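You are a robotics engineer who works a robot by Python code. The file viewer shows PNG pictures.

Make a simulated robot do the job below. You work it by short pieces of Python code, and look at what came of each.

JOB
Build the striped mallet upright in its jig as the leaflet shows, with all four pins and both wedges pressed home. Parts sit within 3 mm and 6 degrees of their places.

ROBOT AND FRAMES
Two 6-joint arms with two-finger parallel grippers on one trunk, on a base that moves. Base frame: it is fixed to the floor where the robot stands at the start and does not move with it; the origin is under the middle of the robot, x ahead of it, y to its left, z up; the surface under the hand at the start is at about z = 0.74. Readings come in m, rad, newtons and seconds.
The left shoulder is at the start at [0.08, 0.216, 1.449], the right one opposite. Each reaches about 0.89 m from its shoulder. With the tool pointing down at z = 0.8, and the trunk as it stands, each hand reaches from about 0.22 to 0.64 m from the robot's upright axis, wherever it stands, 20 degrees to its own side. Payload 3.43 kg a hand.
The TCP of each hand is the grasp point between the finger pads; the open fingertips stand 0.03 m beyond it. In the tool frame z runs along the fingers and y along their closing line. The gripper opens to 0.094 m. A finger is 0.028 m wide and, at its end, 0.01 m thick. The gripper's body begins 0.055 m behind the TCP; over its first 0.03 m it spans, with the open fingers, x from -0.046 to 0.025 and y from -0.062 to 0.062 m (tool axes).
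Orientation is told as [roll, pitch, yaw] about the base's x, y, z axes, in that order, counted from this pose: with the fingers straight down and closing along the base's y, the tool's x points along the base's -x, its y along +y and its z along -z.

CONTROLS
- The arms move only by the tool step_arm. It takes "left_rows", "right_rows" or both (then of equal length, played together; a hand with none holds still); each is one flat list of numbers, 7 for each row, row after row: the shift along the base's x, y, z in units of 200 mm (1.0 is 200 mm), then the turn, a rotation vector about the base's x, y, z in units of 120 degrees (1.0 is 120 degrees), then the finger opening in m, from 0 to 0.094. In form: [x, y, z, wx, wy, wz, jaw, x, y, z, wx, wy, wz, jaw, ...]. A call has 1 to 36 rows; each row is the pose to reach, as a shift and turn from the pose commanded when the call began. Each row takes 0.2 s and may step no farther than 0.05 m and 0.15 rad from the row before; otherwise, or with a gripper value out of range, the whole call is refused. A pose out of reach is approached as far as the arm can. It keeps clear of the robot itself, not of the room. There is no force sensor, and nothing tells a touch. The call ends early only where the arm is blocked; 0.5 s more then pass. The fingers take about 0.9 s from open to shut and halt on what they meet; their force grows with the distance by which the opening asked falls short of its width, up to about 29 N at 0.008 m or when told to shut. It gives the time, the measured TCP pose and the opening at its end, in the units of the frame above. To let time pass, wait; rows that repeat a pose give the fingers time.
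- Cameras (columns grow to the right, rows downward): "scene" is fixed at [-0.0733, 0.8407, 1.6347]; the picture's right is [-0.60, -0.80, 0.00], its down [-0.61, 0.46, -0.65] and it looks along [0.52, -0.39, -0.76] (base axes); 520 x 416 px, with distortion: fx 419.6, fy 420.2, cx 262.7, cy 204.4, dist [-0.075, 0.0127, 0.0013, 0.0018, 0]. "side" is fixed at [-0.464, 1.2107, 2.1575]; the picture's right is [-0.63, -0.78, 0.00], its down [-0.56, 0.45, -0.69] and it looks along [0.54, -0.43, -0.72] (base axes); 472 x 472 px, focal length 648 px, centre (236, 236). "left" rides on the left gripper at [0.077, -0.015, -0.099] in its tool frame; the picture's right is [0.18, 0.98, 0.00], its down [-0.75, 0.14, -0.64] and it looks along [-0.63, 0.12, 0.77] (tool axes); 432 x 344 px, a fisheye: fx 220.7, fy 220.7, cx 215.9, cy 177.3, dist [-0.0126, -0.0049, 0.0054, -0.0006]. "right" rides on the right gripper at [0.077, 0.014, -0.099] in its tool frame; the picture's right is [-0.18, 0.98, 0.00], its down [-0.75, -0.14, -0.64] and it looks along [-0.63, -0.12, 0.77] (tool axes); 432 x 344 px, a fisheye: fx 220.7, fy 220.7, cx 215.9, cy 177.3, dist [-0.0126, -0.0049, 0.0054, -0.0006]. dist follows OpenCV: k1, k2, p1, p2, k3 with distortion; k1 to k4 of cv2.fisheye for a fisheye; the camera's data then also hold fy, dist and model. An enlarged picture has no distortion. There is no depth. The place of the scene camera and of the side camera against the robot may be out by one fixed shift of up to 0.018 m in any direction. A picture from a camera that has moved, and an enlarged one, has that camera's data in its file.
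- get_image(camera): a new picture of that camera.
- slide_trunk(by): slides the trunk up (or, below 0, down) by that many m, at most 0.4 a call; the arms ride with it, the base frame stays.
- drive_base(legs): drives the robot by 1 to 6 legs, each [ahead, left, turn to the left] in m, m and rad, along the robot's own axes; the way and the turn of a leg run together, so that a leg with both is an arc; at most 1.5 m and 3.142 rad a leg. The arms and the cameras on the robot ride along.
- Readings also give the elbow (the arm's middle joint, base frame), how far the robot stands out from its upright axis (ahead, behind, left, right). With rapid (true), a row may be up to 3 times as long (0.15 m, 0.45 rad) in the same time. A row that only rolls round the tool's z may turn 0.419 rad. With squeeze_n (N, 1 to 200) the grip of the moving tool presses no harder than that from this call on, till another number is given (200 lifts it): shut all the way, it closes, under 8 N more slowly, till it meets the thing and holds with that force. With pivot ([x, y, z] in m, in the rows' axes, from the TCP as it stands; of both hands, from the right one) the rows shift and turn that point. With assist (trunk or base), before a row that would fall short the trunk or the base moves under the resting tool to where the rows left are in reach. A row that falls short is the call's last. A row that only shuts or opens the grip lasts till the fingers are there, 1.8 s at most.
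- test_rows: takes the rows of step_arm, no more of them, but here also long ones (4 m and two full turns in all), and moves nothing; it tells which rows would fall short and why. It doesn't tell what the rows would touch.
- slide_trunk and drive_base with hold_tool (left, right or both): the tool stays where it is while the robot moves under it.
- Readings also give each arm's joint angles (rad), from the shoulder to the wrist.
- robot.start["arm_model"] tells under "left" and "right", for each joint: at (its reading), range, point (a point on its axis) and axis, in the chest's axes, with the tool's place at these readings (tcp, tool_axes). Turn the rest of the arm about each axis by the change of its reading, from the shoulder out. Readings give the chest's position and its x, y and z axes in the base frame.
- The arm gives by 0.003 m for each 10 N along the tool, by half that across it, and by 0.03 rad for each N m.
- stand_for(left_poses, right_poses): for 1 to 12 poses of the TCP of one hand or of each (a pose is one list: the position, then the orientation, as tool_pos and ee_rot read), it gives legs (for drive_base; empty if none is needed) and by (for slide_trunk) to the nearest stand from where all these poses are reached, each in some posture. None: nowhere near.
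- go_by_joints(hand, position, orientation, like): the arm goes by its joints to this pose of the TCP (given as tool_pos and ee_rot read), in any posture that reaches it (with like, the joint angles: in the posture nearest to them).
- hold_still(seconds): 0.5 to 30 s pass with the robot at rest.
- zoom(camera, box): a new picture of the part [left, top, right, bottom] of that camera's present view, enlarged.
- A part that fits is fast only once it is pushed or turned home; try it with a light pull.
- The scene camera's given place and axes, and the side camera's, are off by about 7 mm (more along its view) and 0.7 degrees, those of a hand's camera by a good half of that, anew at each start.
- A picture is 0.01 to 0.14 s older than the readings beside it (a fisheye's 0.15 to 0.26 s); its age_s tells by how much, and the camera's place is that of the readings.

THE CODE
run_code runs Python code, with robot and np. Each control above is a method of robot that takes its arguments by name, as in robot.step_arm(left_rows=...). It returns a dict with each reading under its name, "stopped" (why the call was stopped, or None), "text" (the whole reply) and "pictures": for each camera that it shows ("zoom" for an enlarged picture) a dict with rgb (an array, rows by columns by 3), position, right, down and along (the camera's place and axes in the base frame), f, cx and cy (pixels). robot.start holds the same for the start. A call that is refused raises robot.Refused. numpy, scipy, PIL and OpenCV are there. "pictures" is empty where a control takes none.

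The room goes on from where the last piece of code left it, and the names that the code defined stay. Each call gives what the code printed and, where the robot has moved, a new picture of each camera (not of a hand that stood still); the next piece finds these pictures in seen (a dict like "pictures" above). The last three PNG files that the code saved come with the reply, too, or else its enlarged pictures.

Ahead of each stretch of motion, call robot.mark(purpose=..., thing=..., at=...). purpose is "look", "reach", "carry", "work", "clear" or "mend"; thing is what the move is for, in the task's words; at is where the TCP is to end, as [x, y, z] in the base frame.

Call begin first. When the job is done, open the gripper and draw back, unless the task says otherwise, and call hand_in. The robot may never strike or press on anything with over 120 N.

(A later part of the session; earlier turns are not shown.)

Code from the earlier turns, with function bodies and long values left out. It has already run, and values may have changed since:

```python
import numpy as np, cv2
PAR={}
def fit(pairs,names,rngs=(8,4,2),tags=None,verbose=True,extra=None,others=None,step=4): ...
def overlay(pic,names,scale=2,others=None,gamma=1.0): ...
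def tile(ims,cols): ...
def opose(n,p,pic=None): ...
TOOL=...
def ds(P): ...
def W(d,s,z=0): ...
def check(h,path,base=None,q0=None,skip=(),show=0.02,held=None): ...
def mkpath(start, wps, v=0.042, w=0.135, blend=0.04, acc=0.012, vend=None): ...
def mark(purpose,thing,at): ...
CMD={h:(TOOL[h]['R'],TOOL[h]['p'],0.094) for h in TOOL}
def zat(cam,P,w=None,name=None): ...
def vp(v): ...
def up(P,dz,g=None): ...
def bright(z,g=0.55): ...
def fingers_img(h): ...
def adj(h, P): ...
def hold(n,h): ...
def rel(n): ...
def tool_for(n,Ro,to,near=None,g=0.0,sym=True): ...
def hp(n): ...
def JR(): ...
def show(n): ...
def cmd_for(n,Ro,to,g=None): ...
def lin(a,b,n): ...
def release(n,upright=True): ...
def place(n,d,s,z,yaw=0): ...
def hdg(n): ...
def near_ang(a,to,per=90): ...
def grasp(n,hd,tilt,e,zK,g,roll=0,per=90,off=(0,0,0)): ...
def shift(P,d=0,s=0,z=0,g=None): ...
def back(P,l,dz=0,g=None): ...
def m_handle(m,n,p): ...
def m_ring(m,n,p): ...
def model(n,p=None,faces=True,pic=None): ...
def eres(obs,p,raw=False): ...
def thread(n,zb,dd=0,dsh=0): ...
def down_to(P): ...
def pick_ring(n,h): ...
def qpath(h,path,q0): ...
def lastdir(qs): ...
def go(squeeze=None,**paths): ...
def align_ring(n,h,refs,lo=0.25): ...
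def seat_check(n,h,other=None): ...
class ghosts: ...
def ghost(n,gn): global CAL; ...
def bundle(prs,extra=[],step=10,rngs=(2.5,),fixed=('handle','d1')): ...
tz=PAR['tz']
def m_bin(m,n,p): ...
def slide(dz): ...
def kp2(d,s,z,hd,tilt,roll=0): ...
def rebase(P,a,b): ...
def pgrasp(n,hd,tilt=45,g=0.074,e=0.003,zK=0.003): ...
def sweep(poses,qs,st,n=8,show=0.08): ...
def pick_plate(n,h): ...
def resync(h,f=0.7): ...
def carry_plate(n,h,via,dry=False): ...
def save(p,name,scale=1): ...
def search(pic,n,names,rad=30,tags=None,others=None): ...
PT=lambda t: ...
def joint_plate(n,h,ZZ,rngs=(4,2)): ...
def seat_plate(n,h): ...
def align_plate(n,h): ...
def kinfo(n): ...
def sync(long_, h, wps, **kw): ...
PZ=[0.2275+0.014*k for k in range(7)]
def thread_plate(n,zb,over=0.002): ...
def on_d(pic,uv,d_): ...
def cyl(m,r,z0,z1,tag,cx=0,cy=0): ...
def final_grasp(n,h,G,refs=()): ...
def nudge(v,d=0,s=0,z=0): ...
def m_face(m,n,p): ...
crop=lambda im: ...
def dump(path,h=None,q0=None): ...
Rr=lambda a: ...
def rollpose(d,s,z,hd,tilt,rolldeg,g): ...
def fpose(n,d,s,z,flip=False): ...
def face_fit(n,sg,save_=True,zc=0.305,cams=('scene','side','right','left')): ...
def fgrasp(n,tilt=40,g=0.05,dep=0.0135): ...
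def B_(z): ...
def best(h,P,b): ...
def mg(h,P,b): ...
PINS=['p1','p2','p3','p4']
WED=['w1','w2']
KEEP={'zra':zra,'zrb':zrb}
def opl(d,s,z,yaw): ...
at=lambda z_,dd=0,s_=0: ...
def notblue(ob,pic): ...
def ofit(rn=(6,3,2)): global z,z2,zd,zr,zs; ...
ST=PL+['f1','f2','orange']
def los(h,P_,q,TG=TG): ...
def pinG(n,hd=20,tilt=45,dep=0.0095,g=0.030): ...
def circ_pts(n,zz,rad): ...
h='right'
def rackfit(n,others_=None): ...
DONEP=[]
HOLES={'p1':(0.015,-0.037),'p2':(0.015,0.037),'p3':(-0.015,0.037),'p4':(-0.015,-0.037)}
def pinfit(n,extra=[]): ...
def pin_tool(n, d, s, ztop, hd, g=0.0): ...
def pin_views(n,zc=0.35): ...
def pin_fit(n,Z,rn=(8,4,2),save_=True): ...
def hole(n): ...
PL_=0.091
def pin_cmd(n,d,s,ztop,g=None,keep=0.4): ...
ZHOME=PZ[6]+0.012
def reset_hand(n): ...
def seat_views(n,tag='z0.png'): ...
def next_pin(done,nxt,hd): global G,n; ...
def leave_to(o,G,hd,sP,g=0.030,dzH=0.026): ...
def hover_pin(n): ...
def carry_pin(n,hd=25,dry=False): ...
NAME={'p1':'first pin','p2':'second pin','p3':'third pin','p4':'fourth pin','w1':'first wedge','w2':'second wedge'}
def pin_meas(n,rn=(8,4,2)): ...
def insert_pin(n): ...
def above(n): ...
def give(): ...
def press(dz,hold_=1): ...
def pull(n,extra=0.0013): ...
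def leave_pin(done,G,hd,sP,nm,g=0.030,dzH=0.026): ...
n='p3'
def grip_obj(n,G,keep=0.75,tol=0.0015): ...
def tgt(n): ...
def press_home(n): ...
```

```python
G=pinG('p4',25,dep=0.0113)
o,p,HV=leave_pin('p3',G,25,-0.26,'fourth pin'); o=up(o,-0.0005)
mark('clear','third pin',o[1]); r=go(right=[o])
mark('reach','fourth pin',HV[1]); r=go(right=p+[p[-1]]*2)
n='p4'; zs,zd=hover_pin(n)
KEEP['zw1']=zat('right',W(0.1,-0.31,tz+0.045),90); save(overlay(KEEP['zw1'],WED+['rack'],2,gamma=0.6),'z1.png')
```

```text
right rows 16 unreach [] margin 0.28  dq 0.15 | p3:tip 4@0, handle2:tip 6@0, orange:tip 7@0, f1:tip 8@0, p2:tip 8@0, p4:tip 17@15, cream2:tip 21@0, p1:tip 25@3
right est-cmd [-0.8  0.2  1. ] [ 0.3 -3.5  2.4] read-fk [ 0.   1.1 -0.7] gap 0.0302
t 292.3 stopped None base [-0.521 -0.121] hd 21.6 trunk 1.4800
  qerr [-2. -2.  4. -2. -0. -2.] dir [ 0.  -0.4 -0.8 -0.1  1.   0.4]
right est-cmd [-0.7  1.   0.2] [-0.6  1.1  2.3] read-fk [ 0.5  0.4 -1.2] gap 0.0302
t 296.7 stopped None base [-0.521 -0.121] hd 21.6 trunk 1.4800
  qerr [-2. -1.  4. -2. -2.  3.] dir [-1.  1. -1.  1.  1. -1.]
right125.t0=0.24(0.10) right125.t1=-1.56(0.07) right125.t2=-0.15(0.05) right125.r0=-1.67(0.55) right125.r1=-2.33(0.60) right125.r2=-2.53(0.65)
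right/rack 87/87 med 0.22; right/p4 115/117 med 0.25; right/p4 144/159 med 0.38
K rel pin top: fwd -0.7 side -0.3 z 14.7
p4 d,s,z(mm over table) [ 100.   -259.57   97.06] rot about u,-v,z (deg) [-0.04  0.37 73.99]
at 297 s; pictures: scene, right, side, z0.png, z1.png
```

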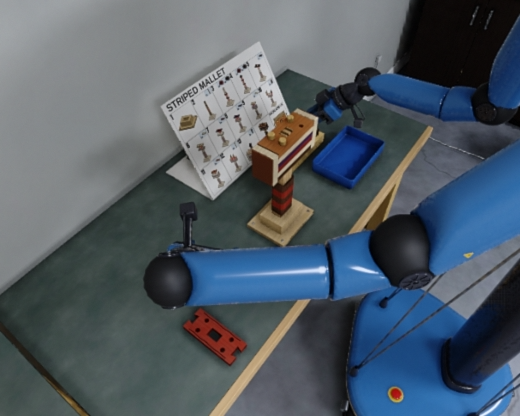

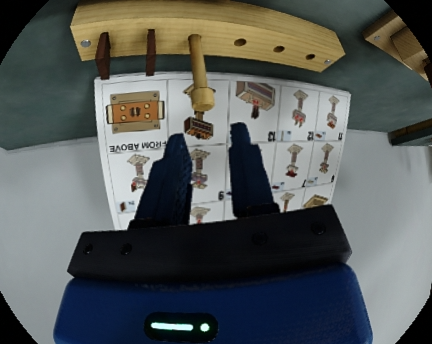

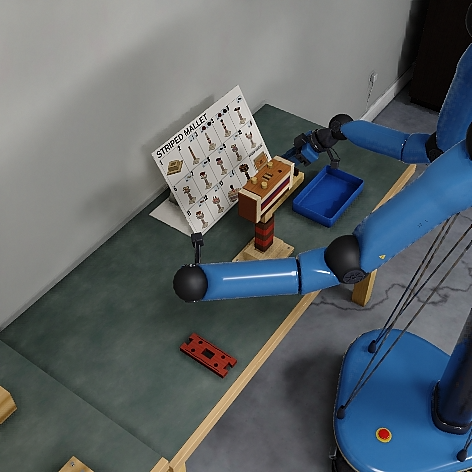

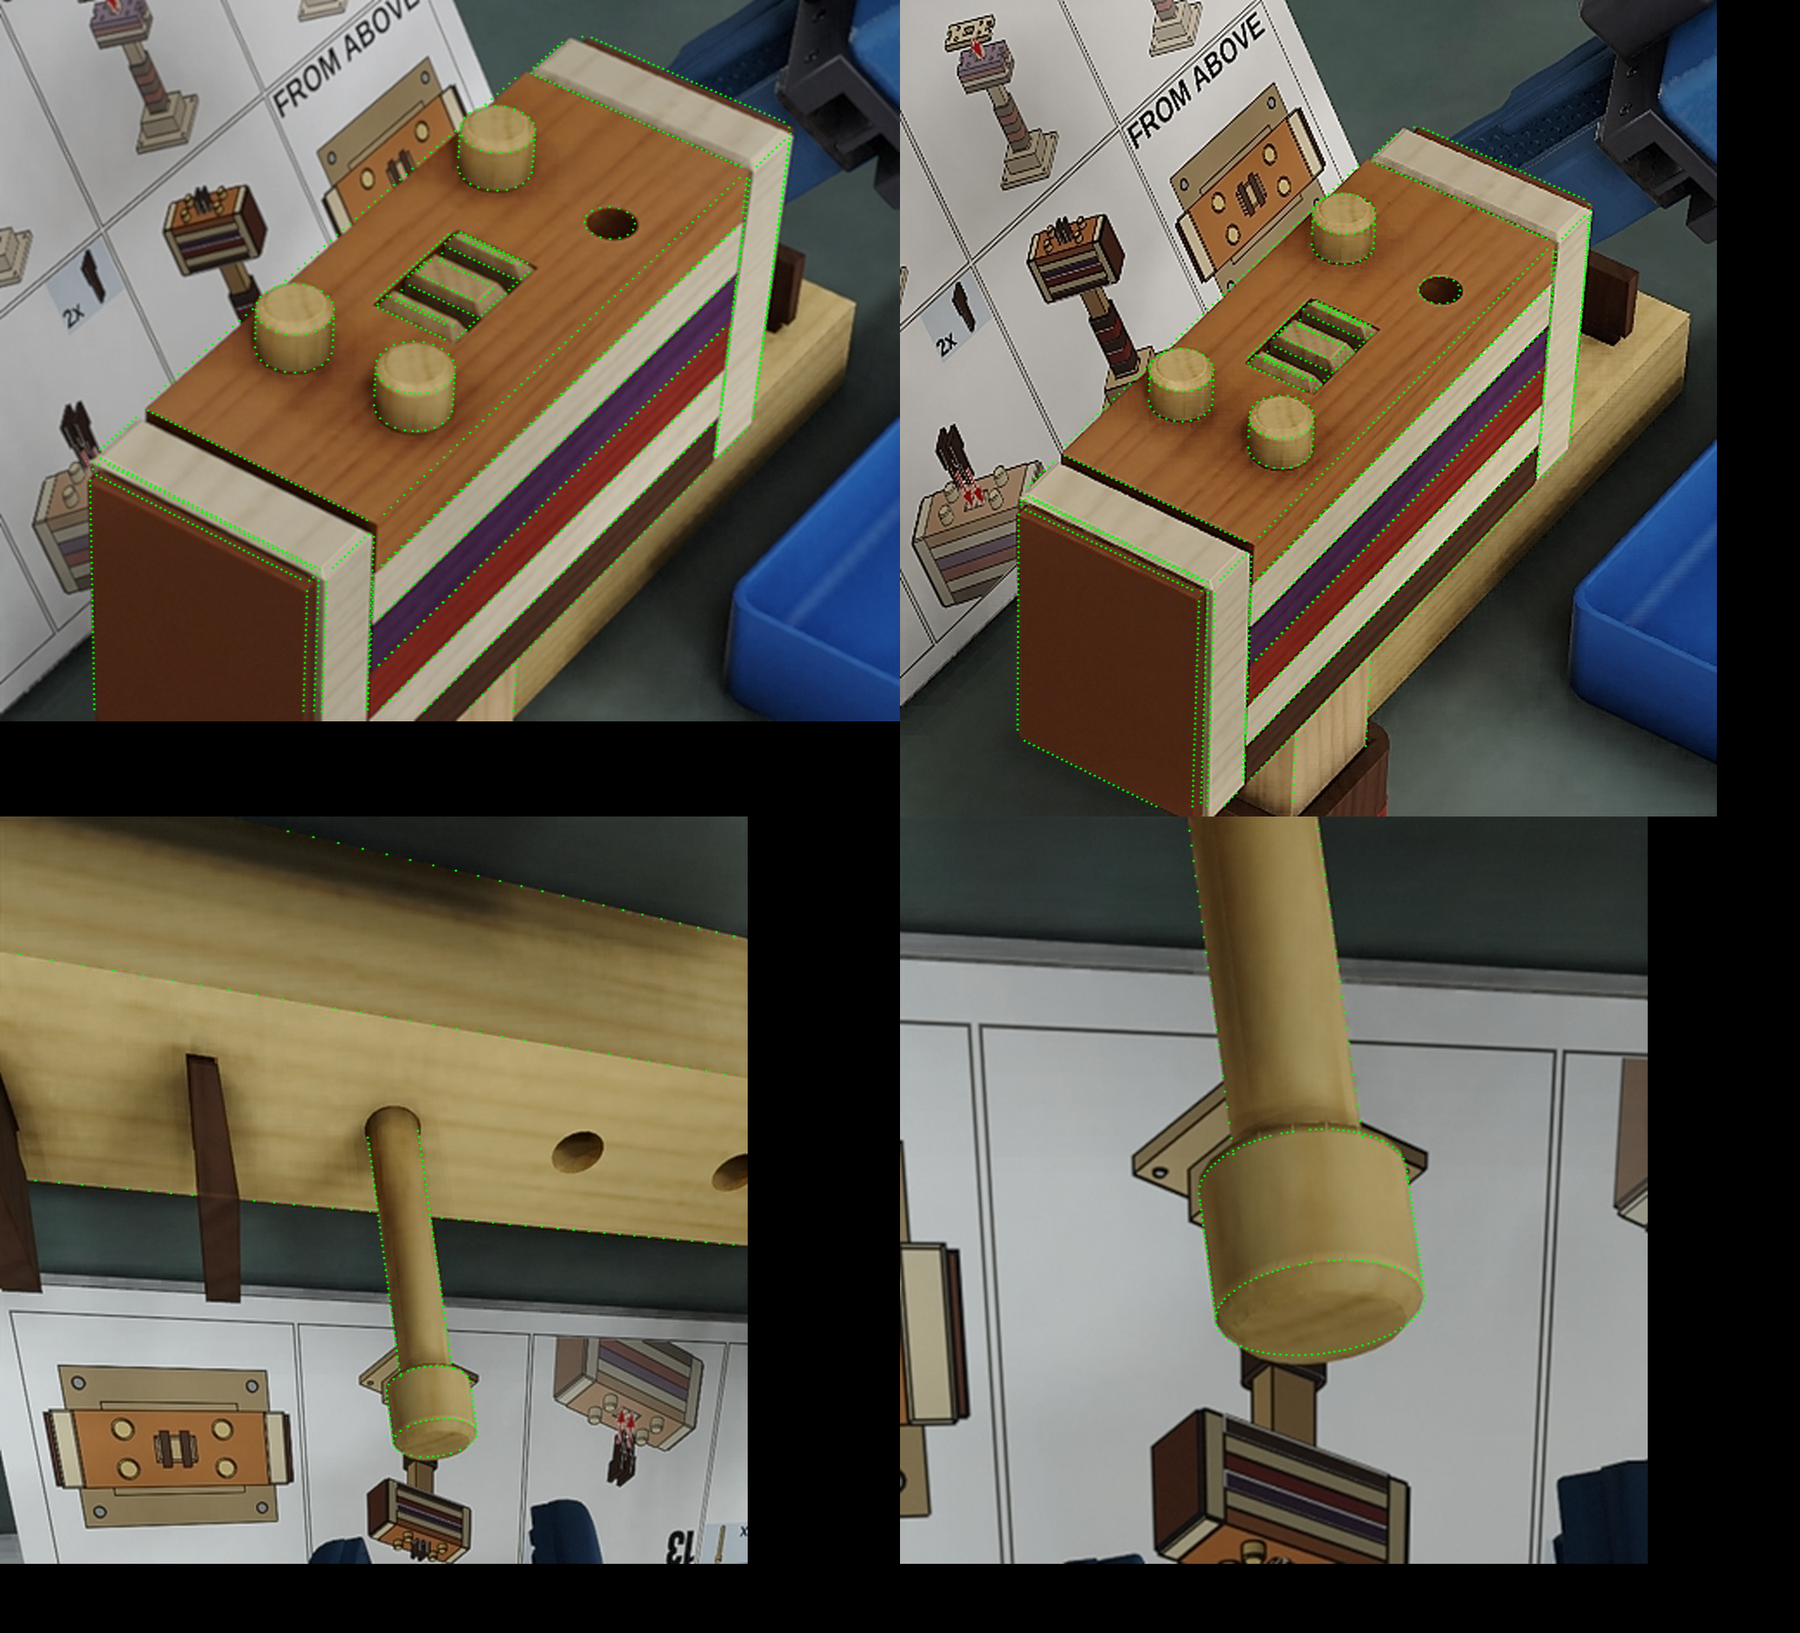

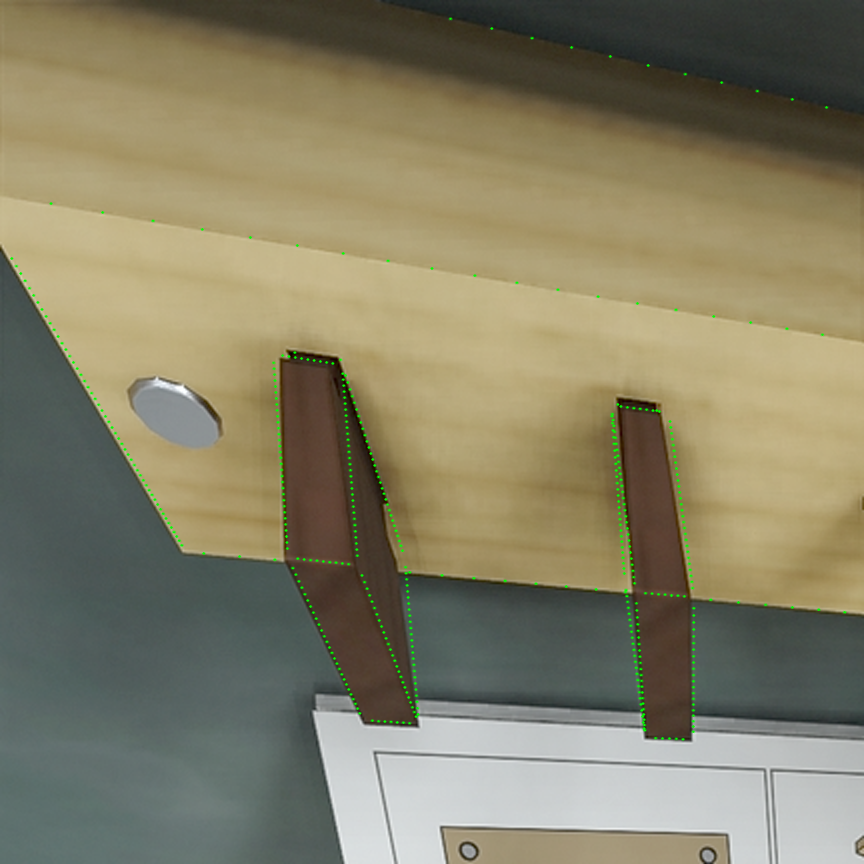

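```python
G=pinG(n,25,dep=0.0113)
mark('reach',NAME[n],G[1])
r=grip_obj(n,G)
za,zb=rackfit(n)
KEEP['zw2']=zat('right',W(0.1,-0.31,tz+0.045),90); KEEP['leaf']=zat('right',W(0.24,-0.31,tz+0.06),80)
save(tile([overlay(z_,[x for x in PINS if x not in DONEP]+['rack'],2,gamma=0.7) for z_ in (za,zb)],2),'z0.png')
p=carry_pin(n,dry=True); print([np.round(ds(x[1]+x[0]@rel(n)[1])-[0,0,tz+PL_],3).tolist() for x in p])
```

```text
right est-cmd [ 0.3 -0.4  1.5] [ 0.5 -0.1 -0.1] read-fk [ 0.2 -1.6 -1.3] gap 0.0302
t 297.8 stopped None base [-0.521 -0.121] hd 21.6 trunk 1.4800
  qerr [ 1. -1.  7. -2. -6.  4.] dir [-0.3  1.  -1.   1.   1.  -1. ]
grasp err [ 0.  -0.4  1.9]
right est-cmd [0.3 0.6 2.4] [-0.4 -0.7  2.3] read-fk [-1.1  0.5 -0.2] gap 0.0143
t 298.7 stopped None base [-0.521 -0.121] hd 21.6 trunk 1.4800
  qerr [-0. -1.  9. -4. -6.  4.] dir [-0.2  0.4 -1.   0.6  1.  -0.7]
right127.t0=-1.15(0.09) right127.t1=-2.01(0.06) right127.t2=0.45(0.04) right127.r0=-1.13(0.61) right127.r1=2.64(0.71) right127.r2=-1.02(0.80)
right/rack 64/64 med 0.27; right/p4 103/103 med 0.30; right/p4 79/82 med 0.43
K rel pin top: fwd -0.9 side -0.2 z -9.9
right rows 17 unreach [] margin 0.14 (14, array([-0.29,  0.02,  0.  ,  2.42, -0.16, -1.67,  0.16])) dq 0.14 | rack:held -14@0, orange:held 10@16, table:held 10@0, p1:held 12@16, f2:held 16@16, handle2:held 17@16
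[[0.101, -0.258, 0.007], [0.101, -0.258, 0.017], [0.101, -0.258, 0.031], [0.101, -0.258, 0.046], [0.097, -0.256, 0.079], [0.091, -0.253, 0.118], [0.085, -0.248, 0.156], [0.079, -0.229, 0.19], [0.072, -0.208, 0.222], [0.066, -0.187, 0.255], [0.059, -0.166, 0.287], [0.053, -0.144, 0.32], [0.036, -0.116, 0.336], [0.012, -0.084, 0.338], [-0.01, -0.053, 0.339], [-0.015, -0.037, 0.324], [-0.015, -0.037, 0.318]]
at 299 s; pictures: scene, right, side, z0.png
```

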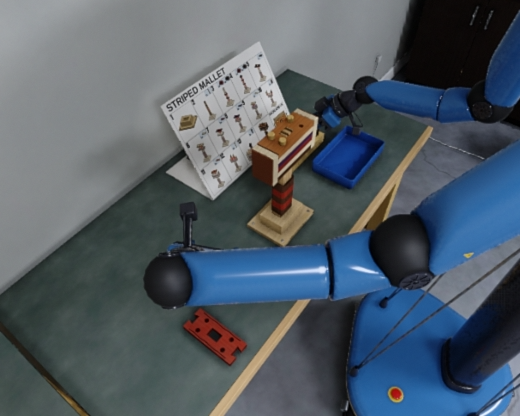

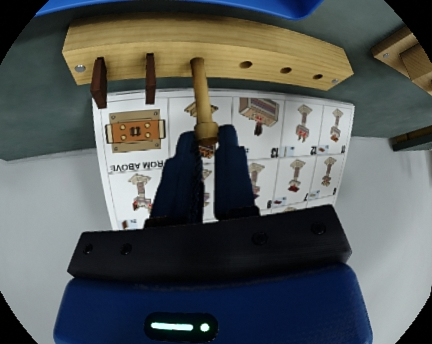

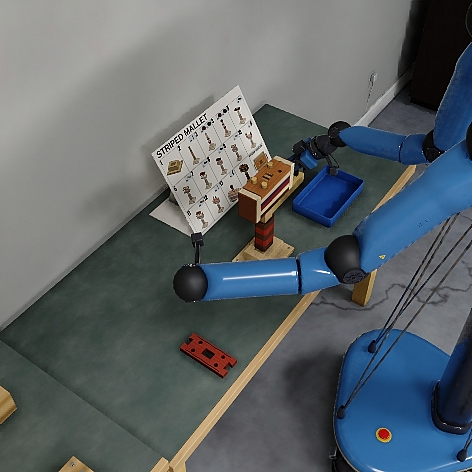

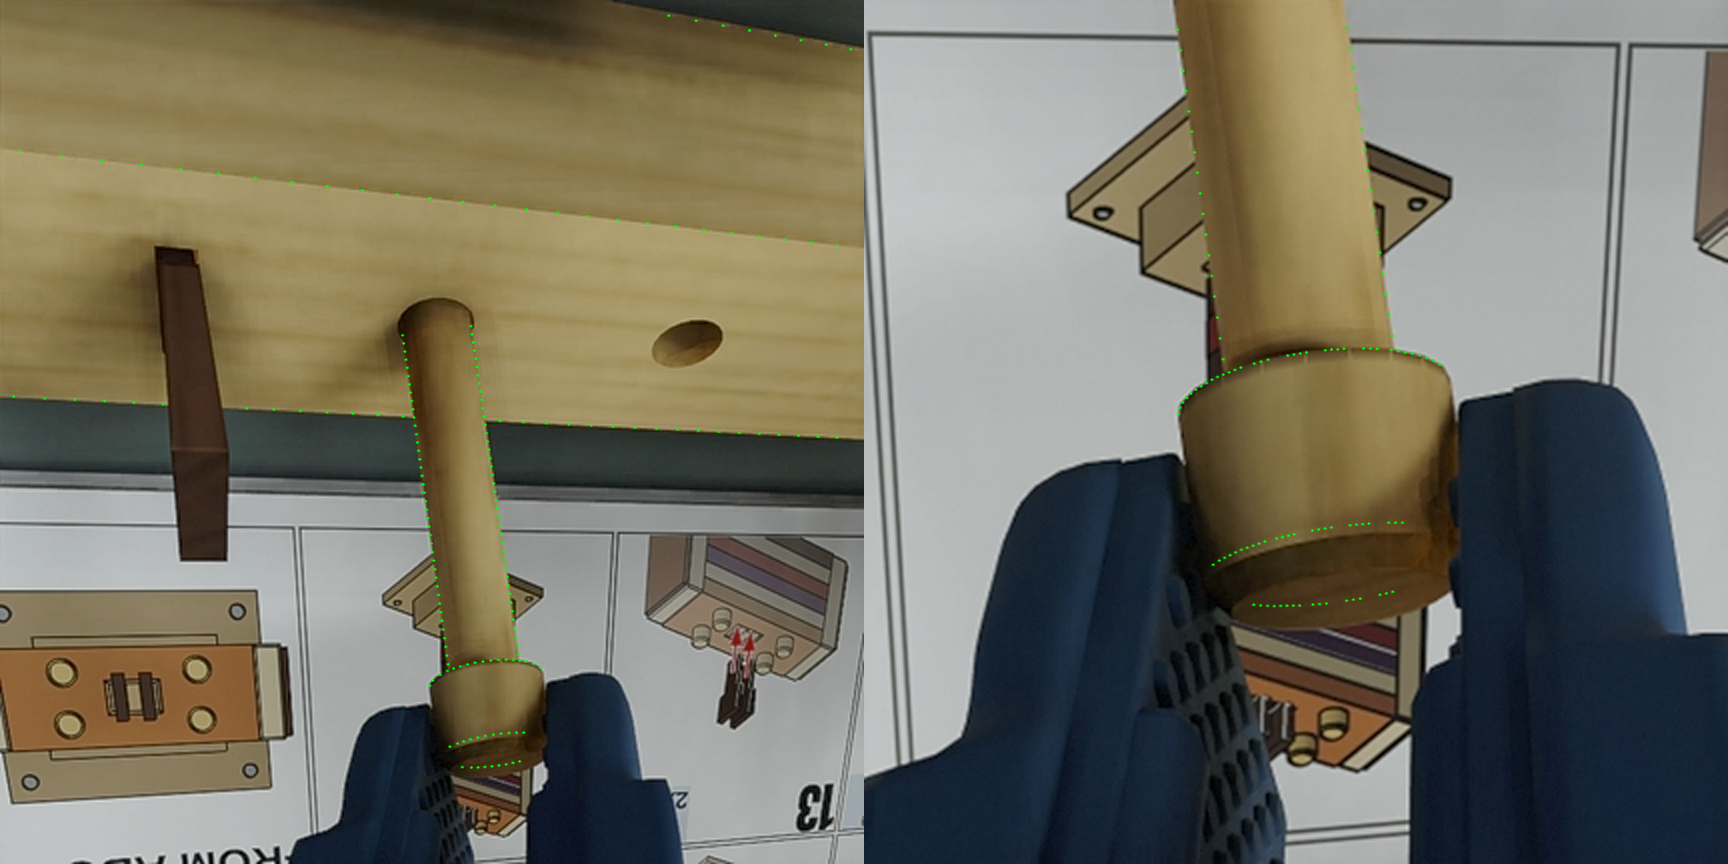

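```python
c=CMD[h]
mark('carry',NAME[n],pin_tool(n,*HOLES[n],ZHOME,25)[1])
r=go(right=[up(c,z_) for z_ in (0.003,0.010,0.018,0.022)])
za,zb=pinfit(n); show(n)
save(tile([overlay(z_,[n,'rack'],2,gamma=0.7) for z_ in (za,zb)],2),'z0.png')
```

```text
right est-cmd [-1.3  0.1  0.1] [-1.   0.6  0.5] read-fk [ 0.5 -0.2 -1.1] gap 0.0143
t 299.8 stopped None base [-0.521 -0.121] hd 21.6 trunk 1.4800
  qerr [-1. -4.  6. -3. -2.  4.] dir [-0. -1.  1. -1. -1.  1.]
p4.ht0=-0.93(0.24) p4.ht1=-0.79(0.16) p4.ht2=0.61(0.11) p4.hr0=-14.76(2.76) p4.hr1=29.95(4.19) p4.hr2=-0.48(19.73)
right/p4 114/115 med 0.23; right/p4 82/87 med 0.38
K depth below top 10.4 axis in tool [-0.727 -0.003 -0.687] top in tool [ 6.8  0.2 22.4]
p4 d,s,z(mm over table) [  98.89 -258.58  116.95] rot about u,-v,z (deg) [ 1.72 -0.5  73.92]
at 300 s; pictures: scene, right, side, z0.png
```

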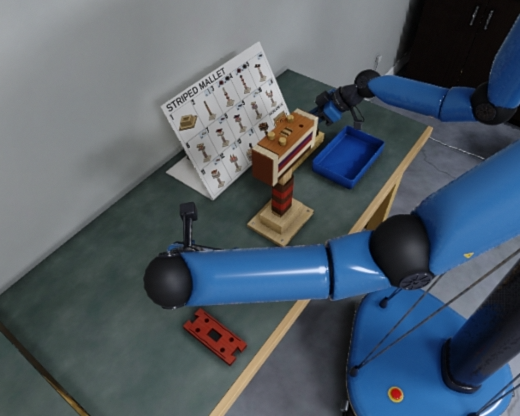

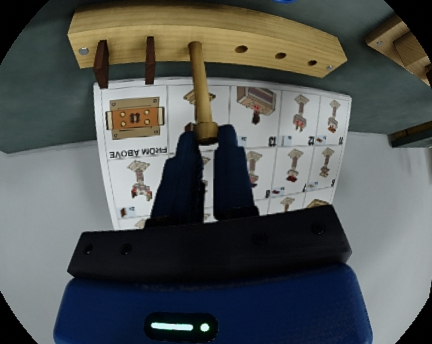

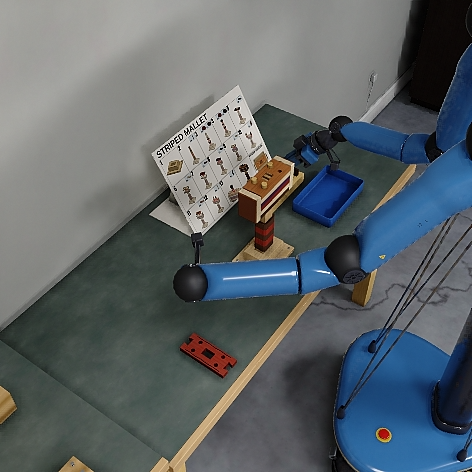

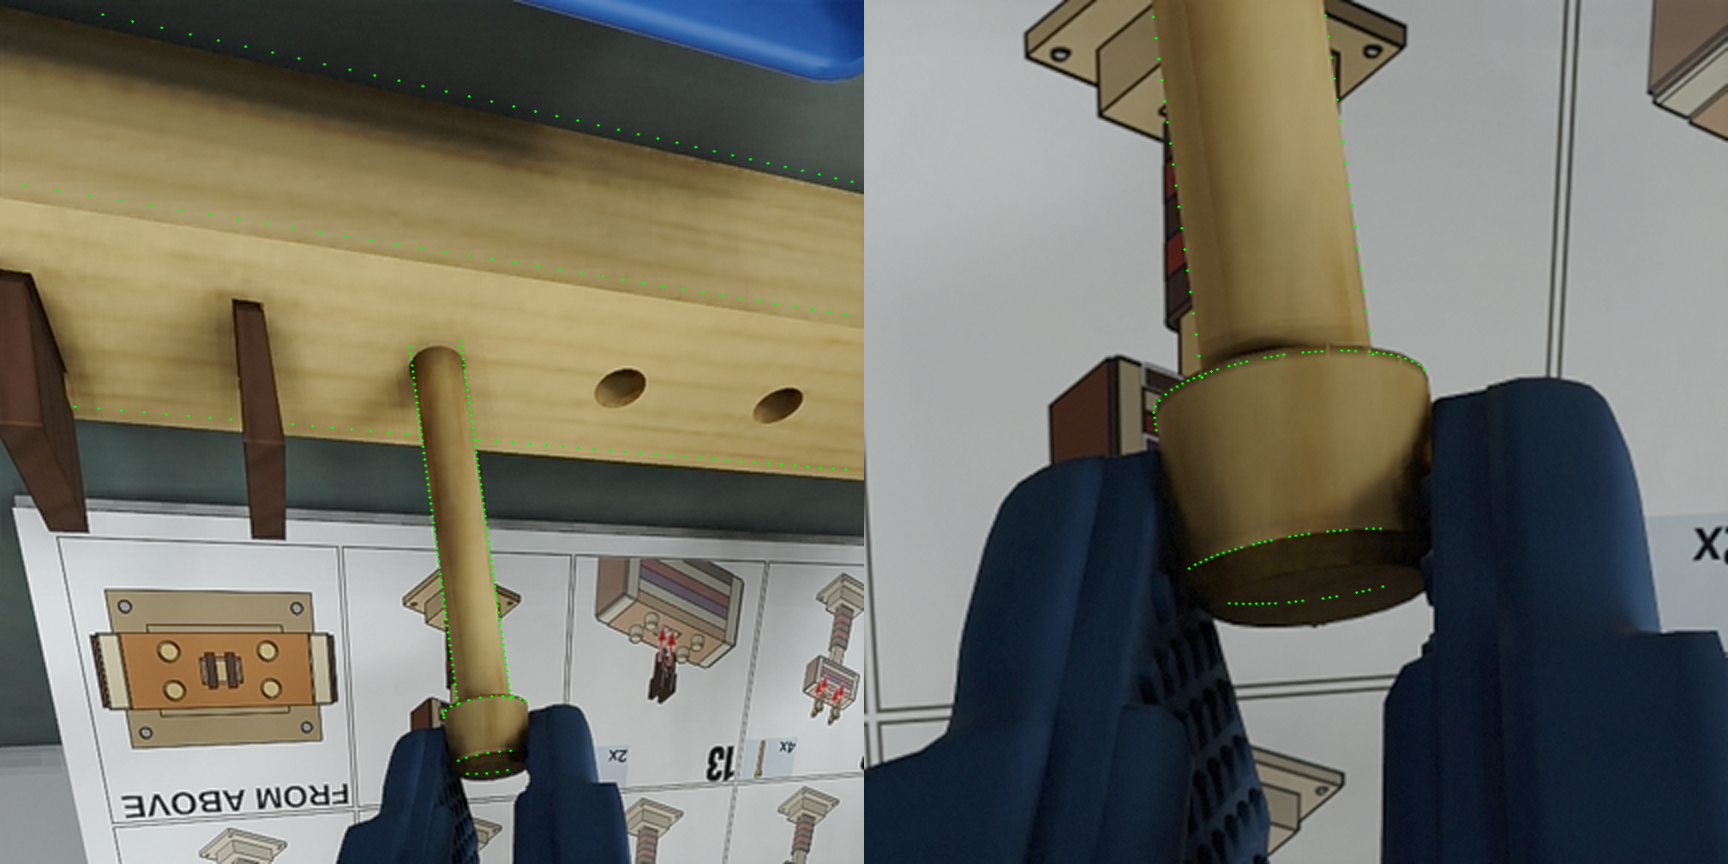

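```python
reset_hand(n)
c=CMD[h]; hd_,hs_=HOLES[n]; hd=22
HOV=pin_tool(n,hd_,hs_,PZ[6]+PL_+0.007,hd); c2=up(c,0.010)
via=[up(c,0.03),pin_tool(n,0.085,-0.245,0.25,hd),pin_tool(n,0.04,-0.135,0.425,hd),pin_tool(n,hd_+0.002,hs_-0.014,0.428,hd),up(HOV,0.010)]
p=[c2]+mkpath(c2,via+[HOV],blend=0.03,acc=0.018,vend=(0.004,0.005)); check(h,p,show=0.02)
r=go(right=p+[p[-1]]*2); show(n)
Z=pin_meas(n)
```

```text
right rows 14 unreach [] margin 0.14 (10, array([-0.16,  0.01,  0.  ,  2.42, -0.1 , -1.65,  0.1 ])) dq 0.16 | rack:held 7@0, orange:held 10@13, p1:held 12@13, f2:held 16@13, handle2:held 17@13
right est-cmd [-0.2 -0.1  0.7] [-0.1  1.9  5.3] read-fk [-0.6 -0.1 -1. ] gap 0.0143
t 303.0 stopped None base [-0.521 -0.121] hd 21.6 trunk 1.4800
  qerr [ 4.  2.  2.  8. -4. -7.] dir [-1. -1. -1. -1.  1.  1.]
p4 d,s,z(mm over table) [-15.24 -36.96 410.16] rot about u,-v,z (deg) [ 0.07 -0.09 71.23]
orange d,s,z(mm over table) [ -0.21   0.33 297.5 ] rot about u,-v,z (deg) [0. 0. 0.]
p4 d,s,z(mm over table) [-15.17 -36.31 411.05] rot about u,-v,z (deg) [ 0.06 -0.11 70.99]
p4 d,s,z(mm over table) [-16.84 -36.79 412.1 ] rot about u,-v,z (deg) [-0.3  -0.43 70.98]
tip - hole (d,s) mm [-1.65  0.67] tip above plate 9.6  top - hole [-1.63 -0.11]
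K depth below top 10.8
at 303 s; pictures: scene, right, side, z0.png
```

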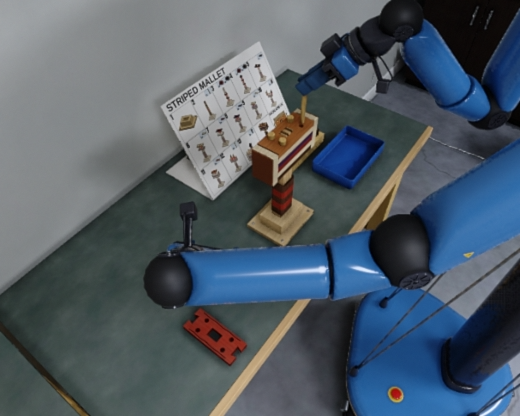

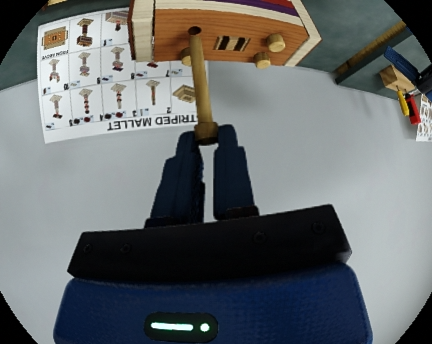

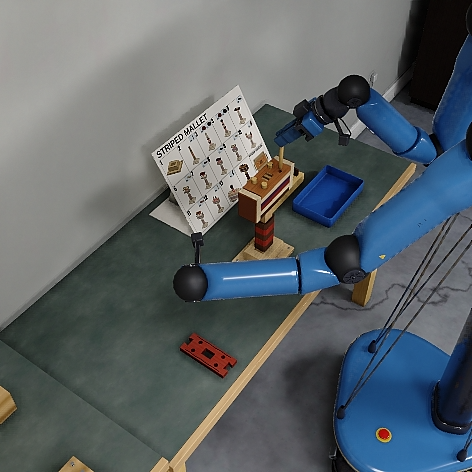

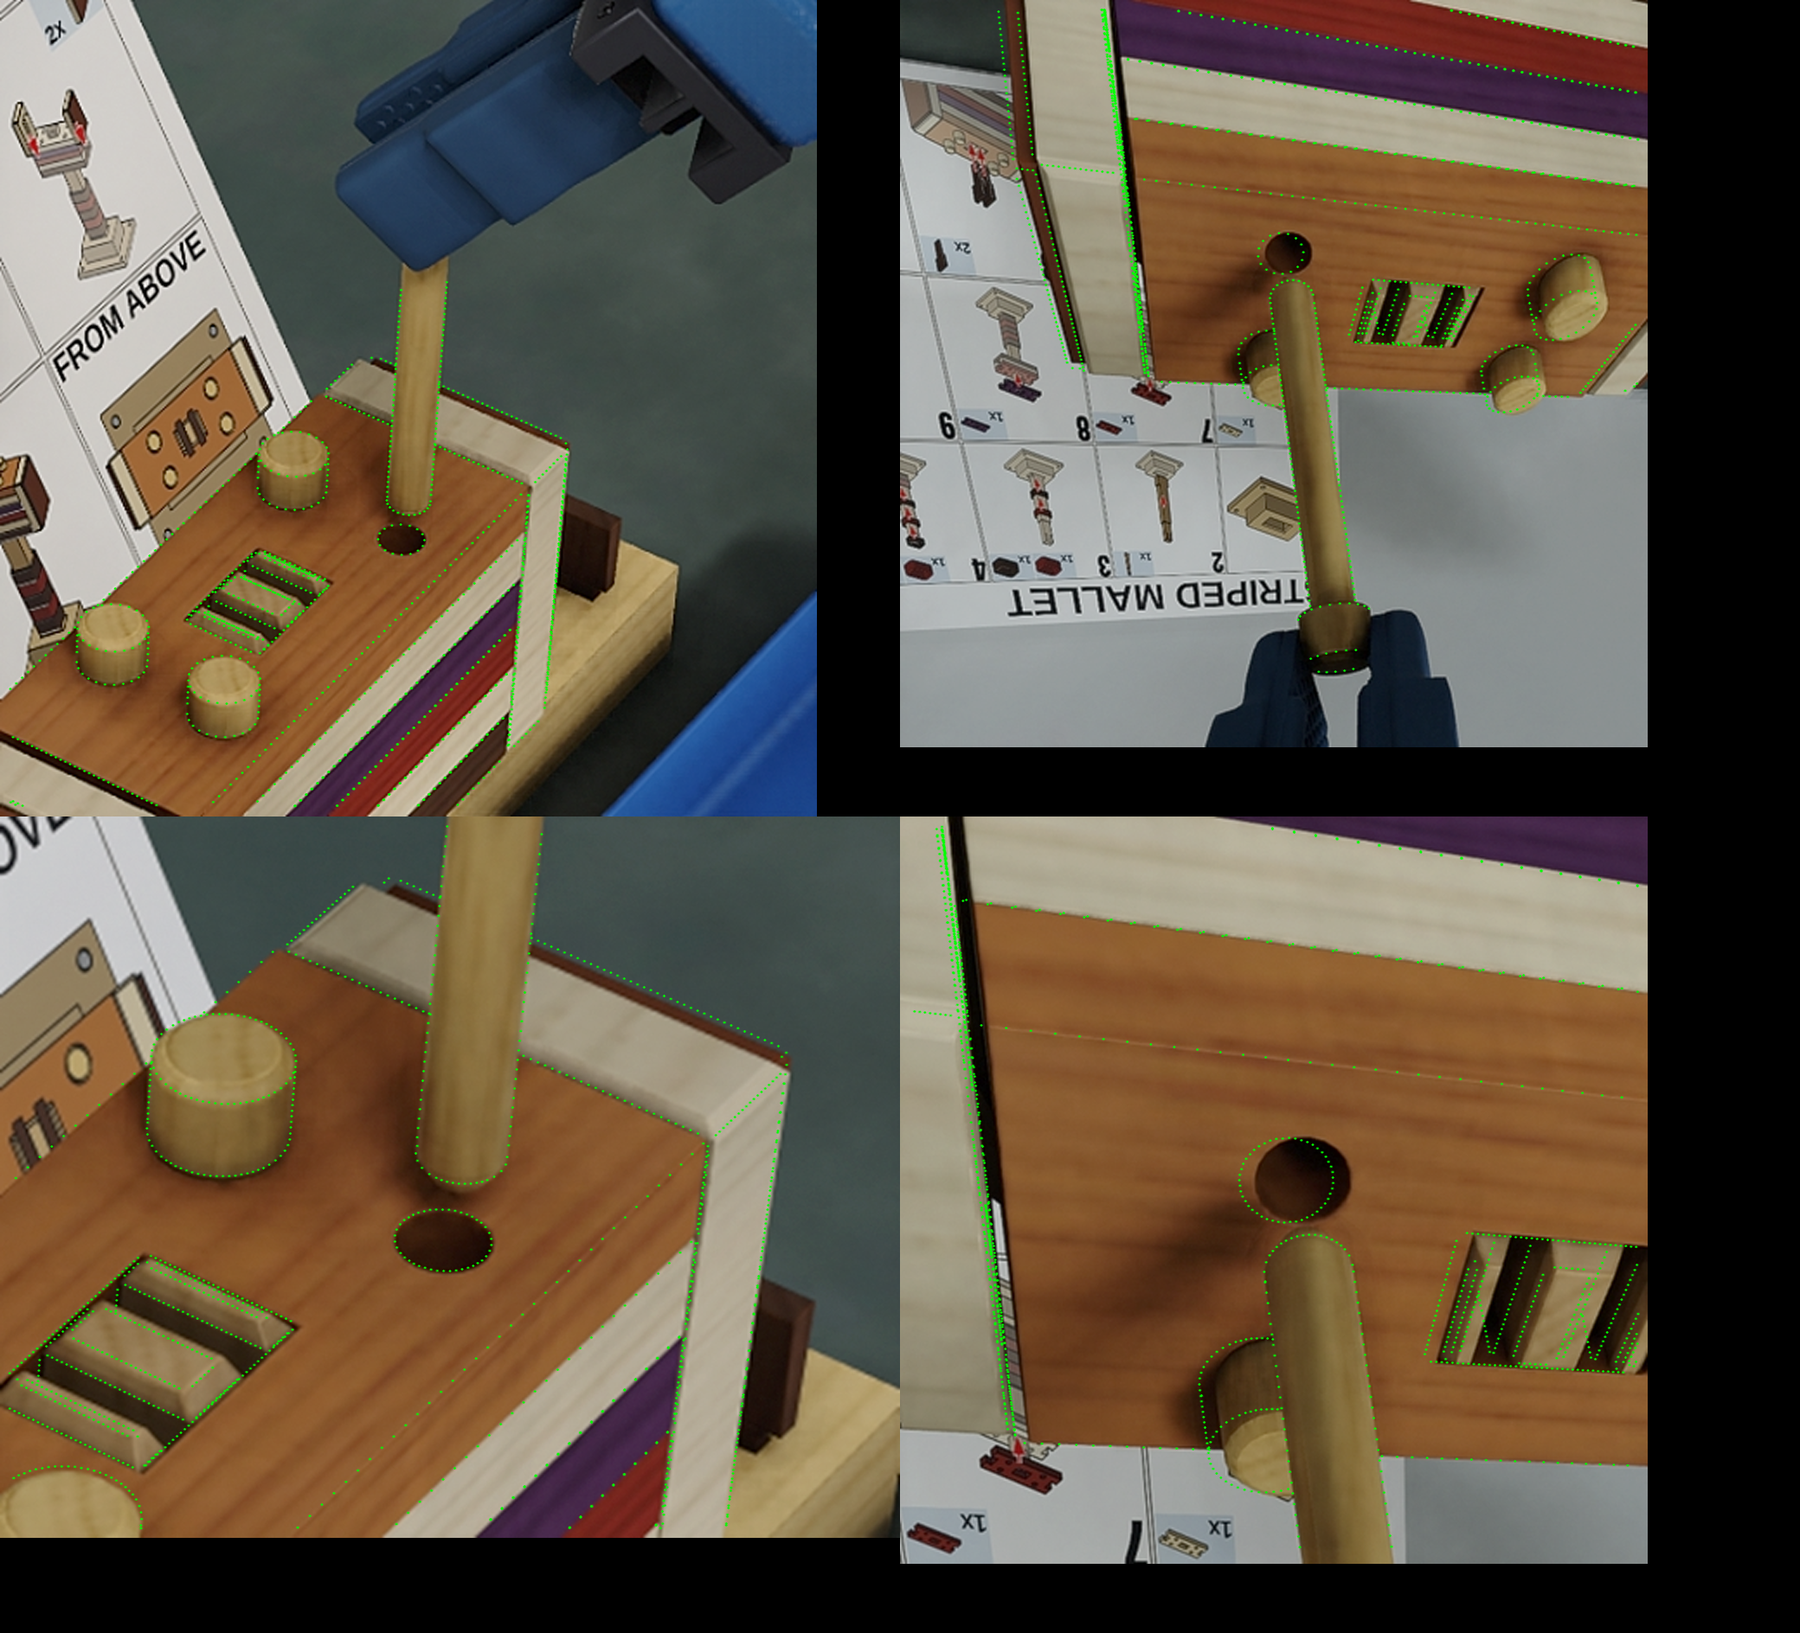

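```python
vr=TOOL['right']['view']; NM=ST+['handle']+DONEP+[n]
nudge(vr,s=-0.0017)
refs=[(Z['hand'],x) for x in ['orange']+DONEP]+[(Z['hand2'],'orange'),(Z['hand2'],'p1')]
fit(refs,vp(vr),rngs=(4,3,2),others=NM)
fit([(z_,n) for z_ in Z.values()]+refs,hp(n)+vp(vr),rngs=(6,3,2),others=NM,verbose=False); show(n)
Ro,t=opose(n,PAR); tip=t-PL_*Ro[:,2]; print('tip - hole',np.round((ds(tip)[:2]-hole(n))*1000,2),round((tip[2]-tz-PZ[6])*1000,1))
save(tile([overlay(Z[k_],NM,2,gamma=0.8) for k_ in ('side2','hand','scene2','hand2')],2),'z0.png')
```

```text
right129.t0=0.75(0.07) right129.t1=-1.06(0.07) right129.t2=0.61(0.07) right129.r0=1.38(0.51) right129.r1=0.21(0.62) right129.r2=-0.59(0.42)
right/orange 277/277 med 0.40; right/p1 22/22 med 0.34; right/p2 41/41 med 0.72; right/p3 42/43 med 0.96; right/orange 331/331 med 0.51; right/p1 36/36 med 1.15
p4 d,s,z(mm over table) [-15.86 -38.51 411.45] rot about u,-v,z (deg) [-0.3  -0.5  71.14]
tip - hole [-0.72 -0.97] 9.0
at 303 s; pictures: z0.png
```

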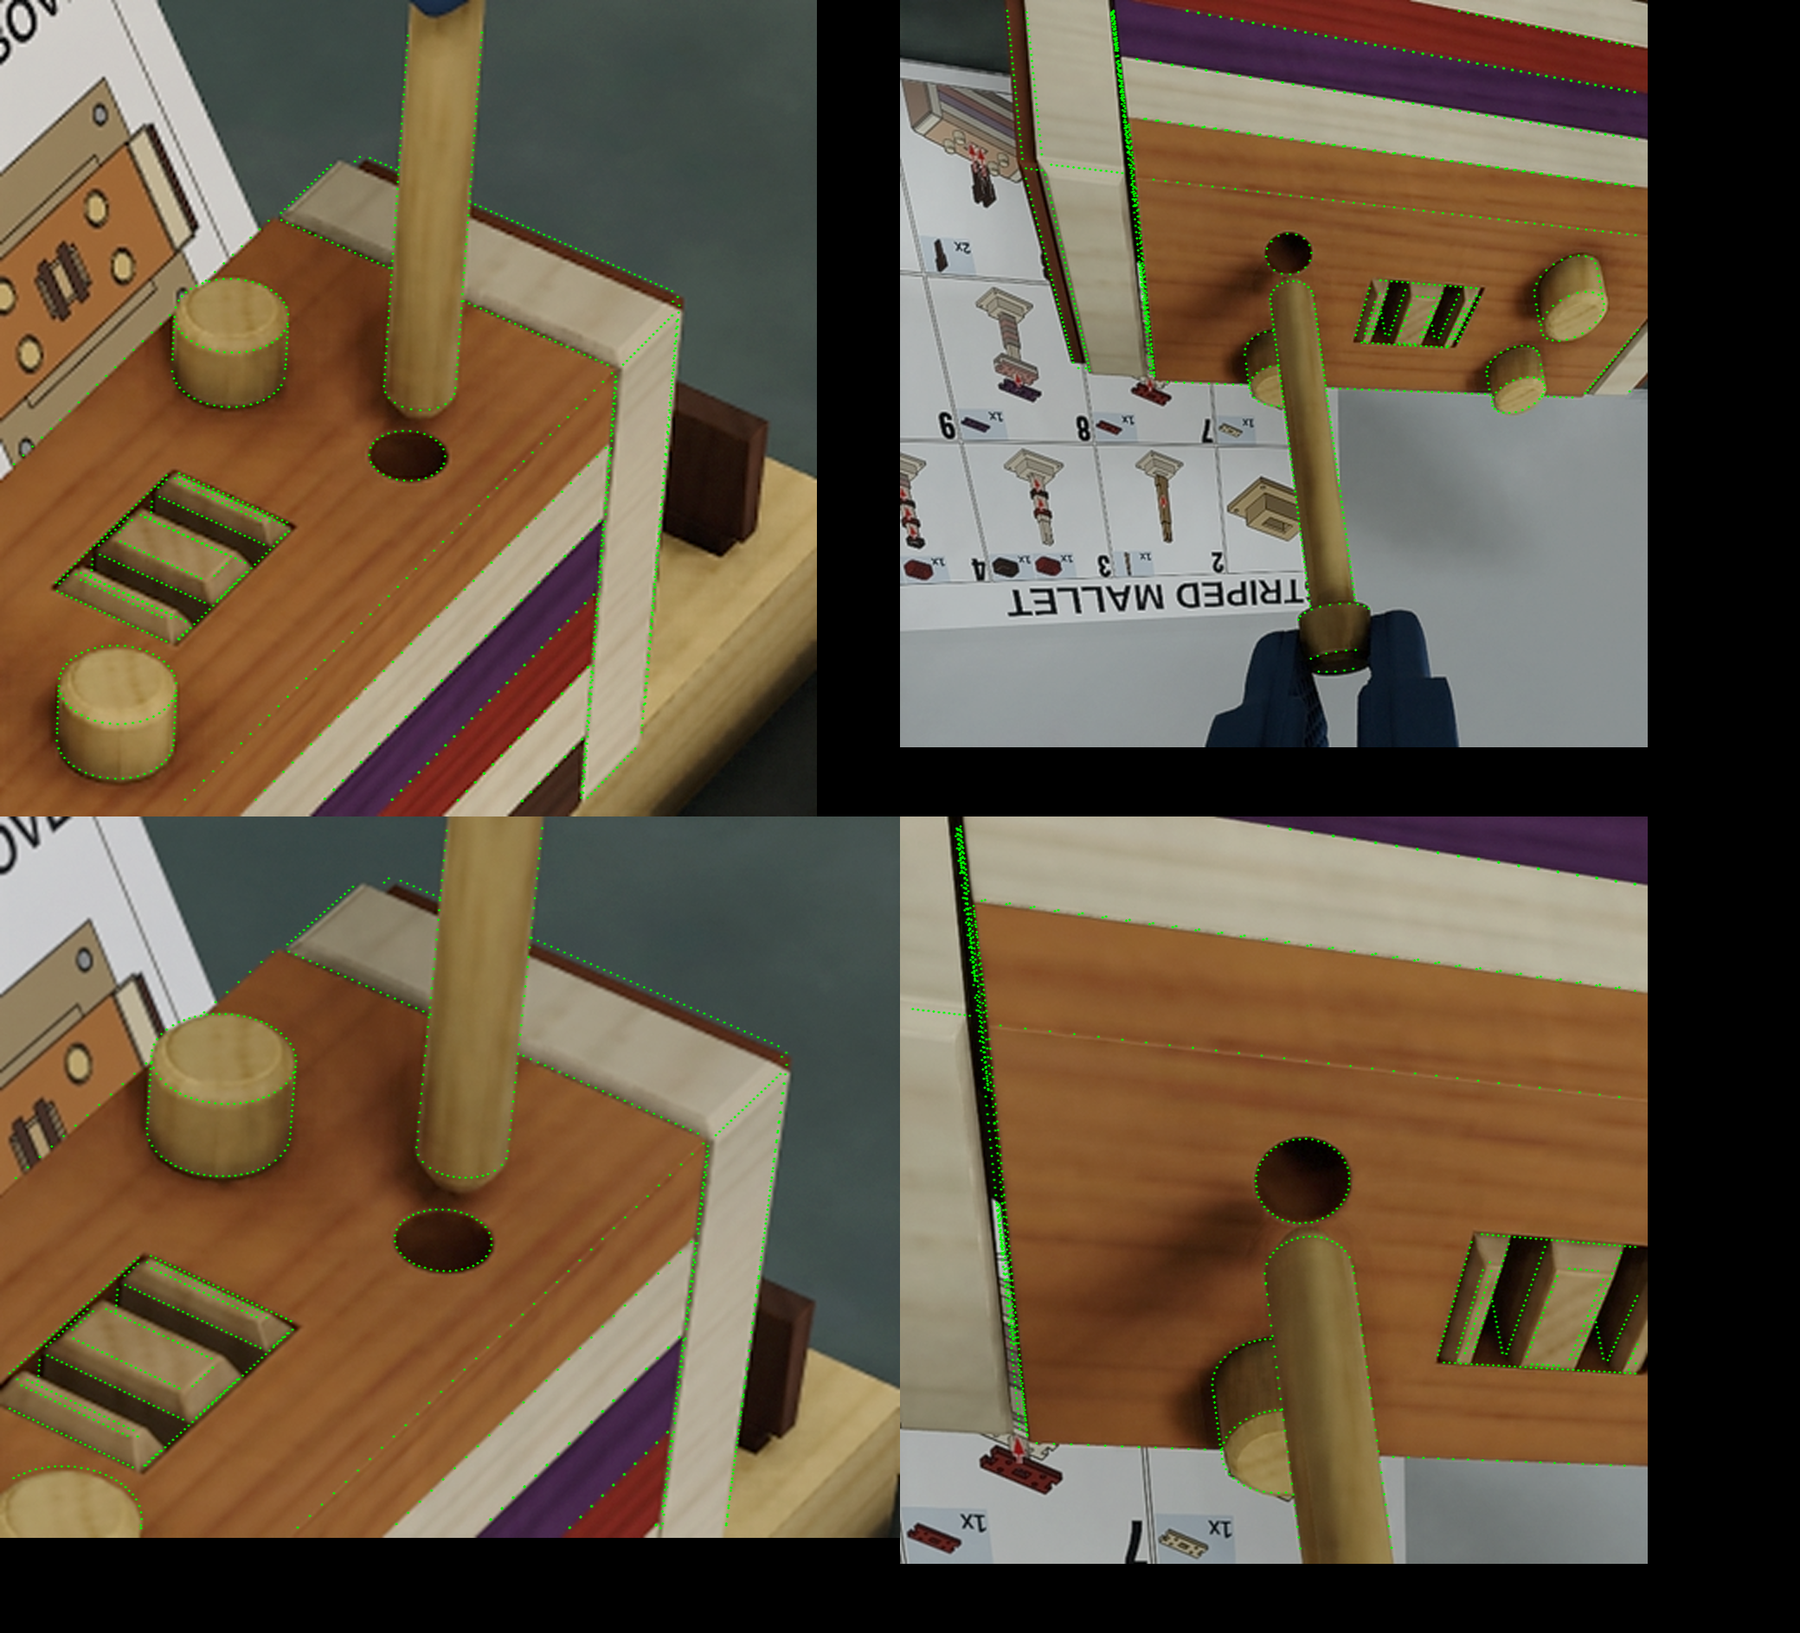

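```python
ok=insert_pin(n)
print('above %.1f give %.1f'%(above(n)*1000,give()*1000))
if ok and give()<0.007 and above(n)<0.016: press_home(n)
Z=seat_views(n)
```

```text
right est-cmd [-0.3 -0.3  1.2] [ 2.4 -3.3  3.9] read-fk [-0.8 -0.3 -1.2] gap 0.0143
t 304.5 stopped None base [-0.521 -0.121] hd 21.6 trunk 1.4800
  qerr [ 1. -1.  4.  2.  1. -4.] dir [-1. -1. -1. -1.  1.  1.]
right est-cmd [-0.4 -0.2  3.7] [  6.7 -10.8   4. ] read-fk [-0.6 -1.1 -1.1] gap 0.0142
t 306.1 stopped None base [-0.521 -0.121] hd 21.6 trunk 1.4800
  qerr [-2. -2. 10. -3.  4. -4.] dir [ 0. -1. -1. -1.  1.  1.]
p4 d,s,z(mm over table) [-15.69 -35.56 335.53] rot about u,-v,z (deg) [-0.7   0.4  71.09]
above 12.0 give 3.7
right est-cmd [-0.3 -0.5  3.3] [  5.8 -10.1   4.7] read-fk [ 0.1 -0.7 -0.5] gap 0.0142
t 307.1 stopped None base [-0.521 -0.121] hd 21.6 trunk 1.4800
  qerr [-1. -3. 10. -2.  4. -5.] dir [ 0.  -1.  -1.  -0.4  1.   1. ]
above 4.6 give 3.3
right est-cmd [-0.7 -0.8  8.4] [ 13.4 -14.8   3. ] read-fk [-0.6 -0.8 -0. ] gap 0.0143
t 308.6 stopped None base [-0.521 -0.121] hd 21.6 trunk 1.4800
  qerr [-2. -5. 23. -4.  1. -3.] dir [ 0.  -1.  -1.  -0.8  1.   1. ]
above -2.9 give 8.4
head above plate by FK -2.9, arm gives 8.4
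at 309 s; pictures: scene, right, side, z0.png
```

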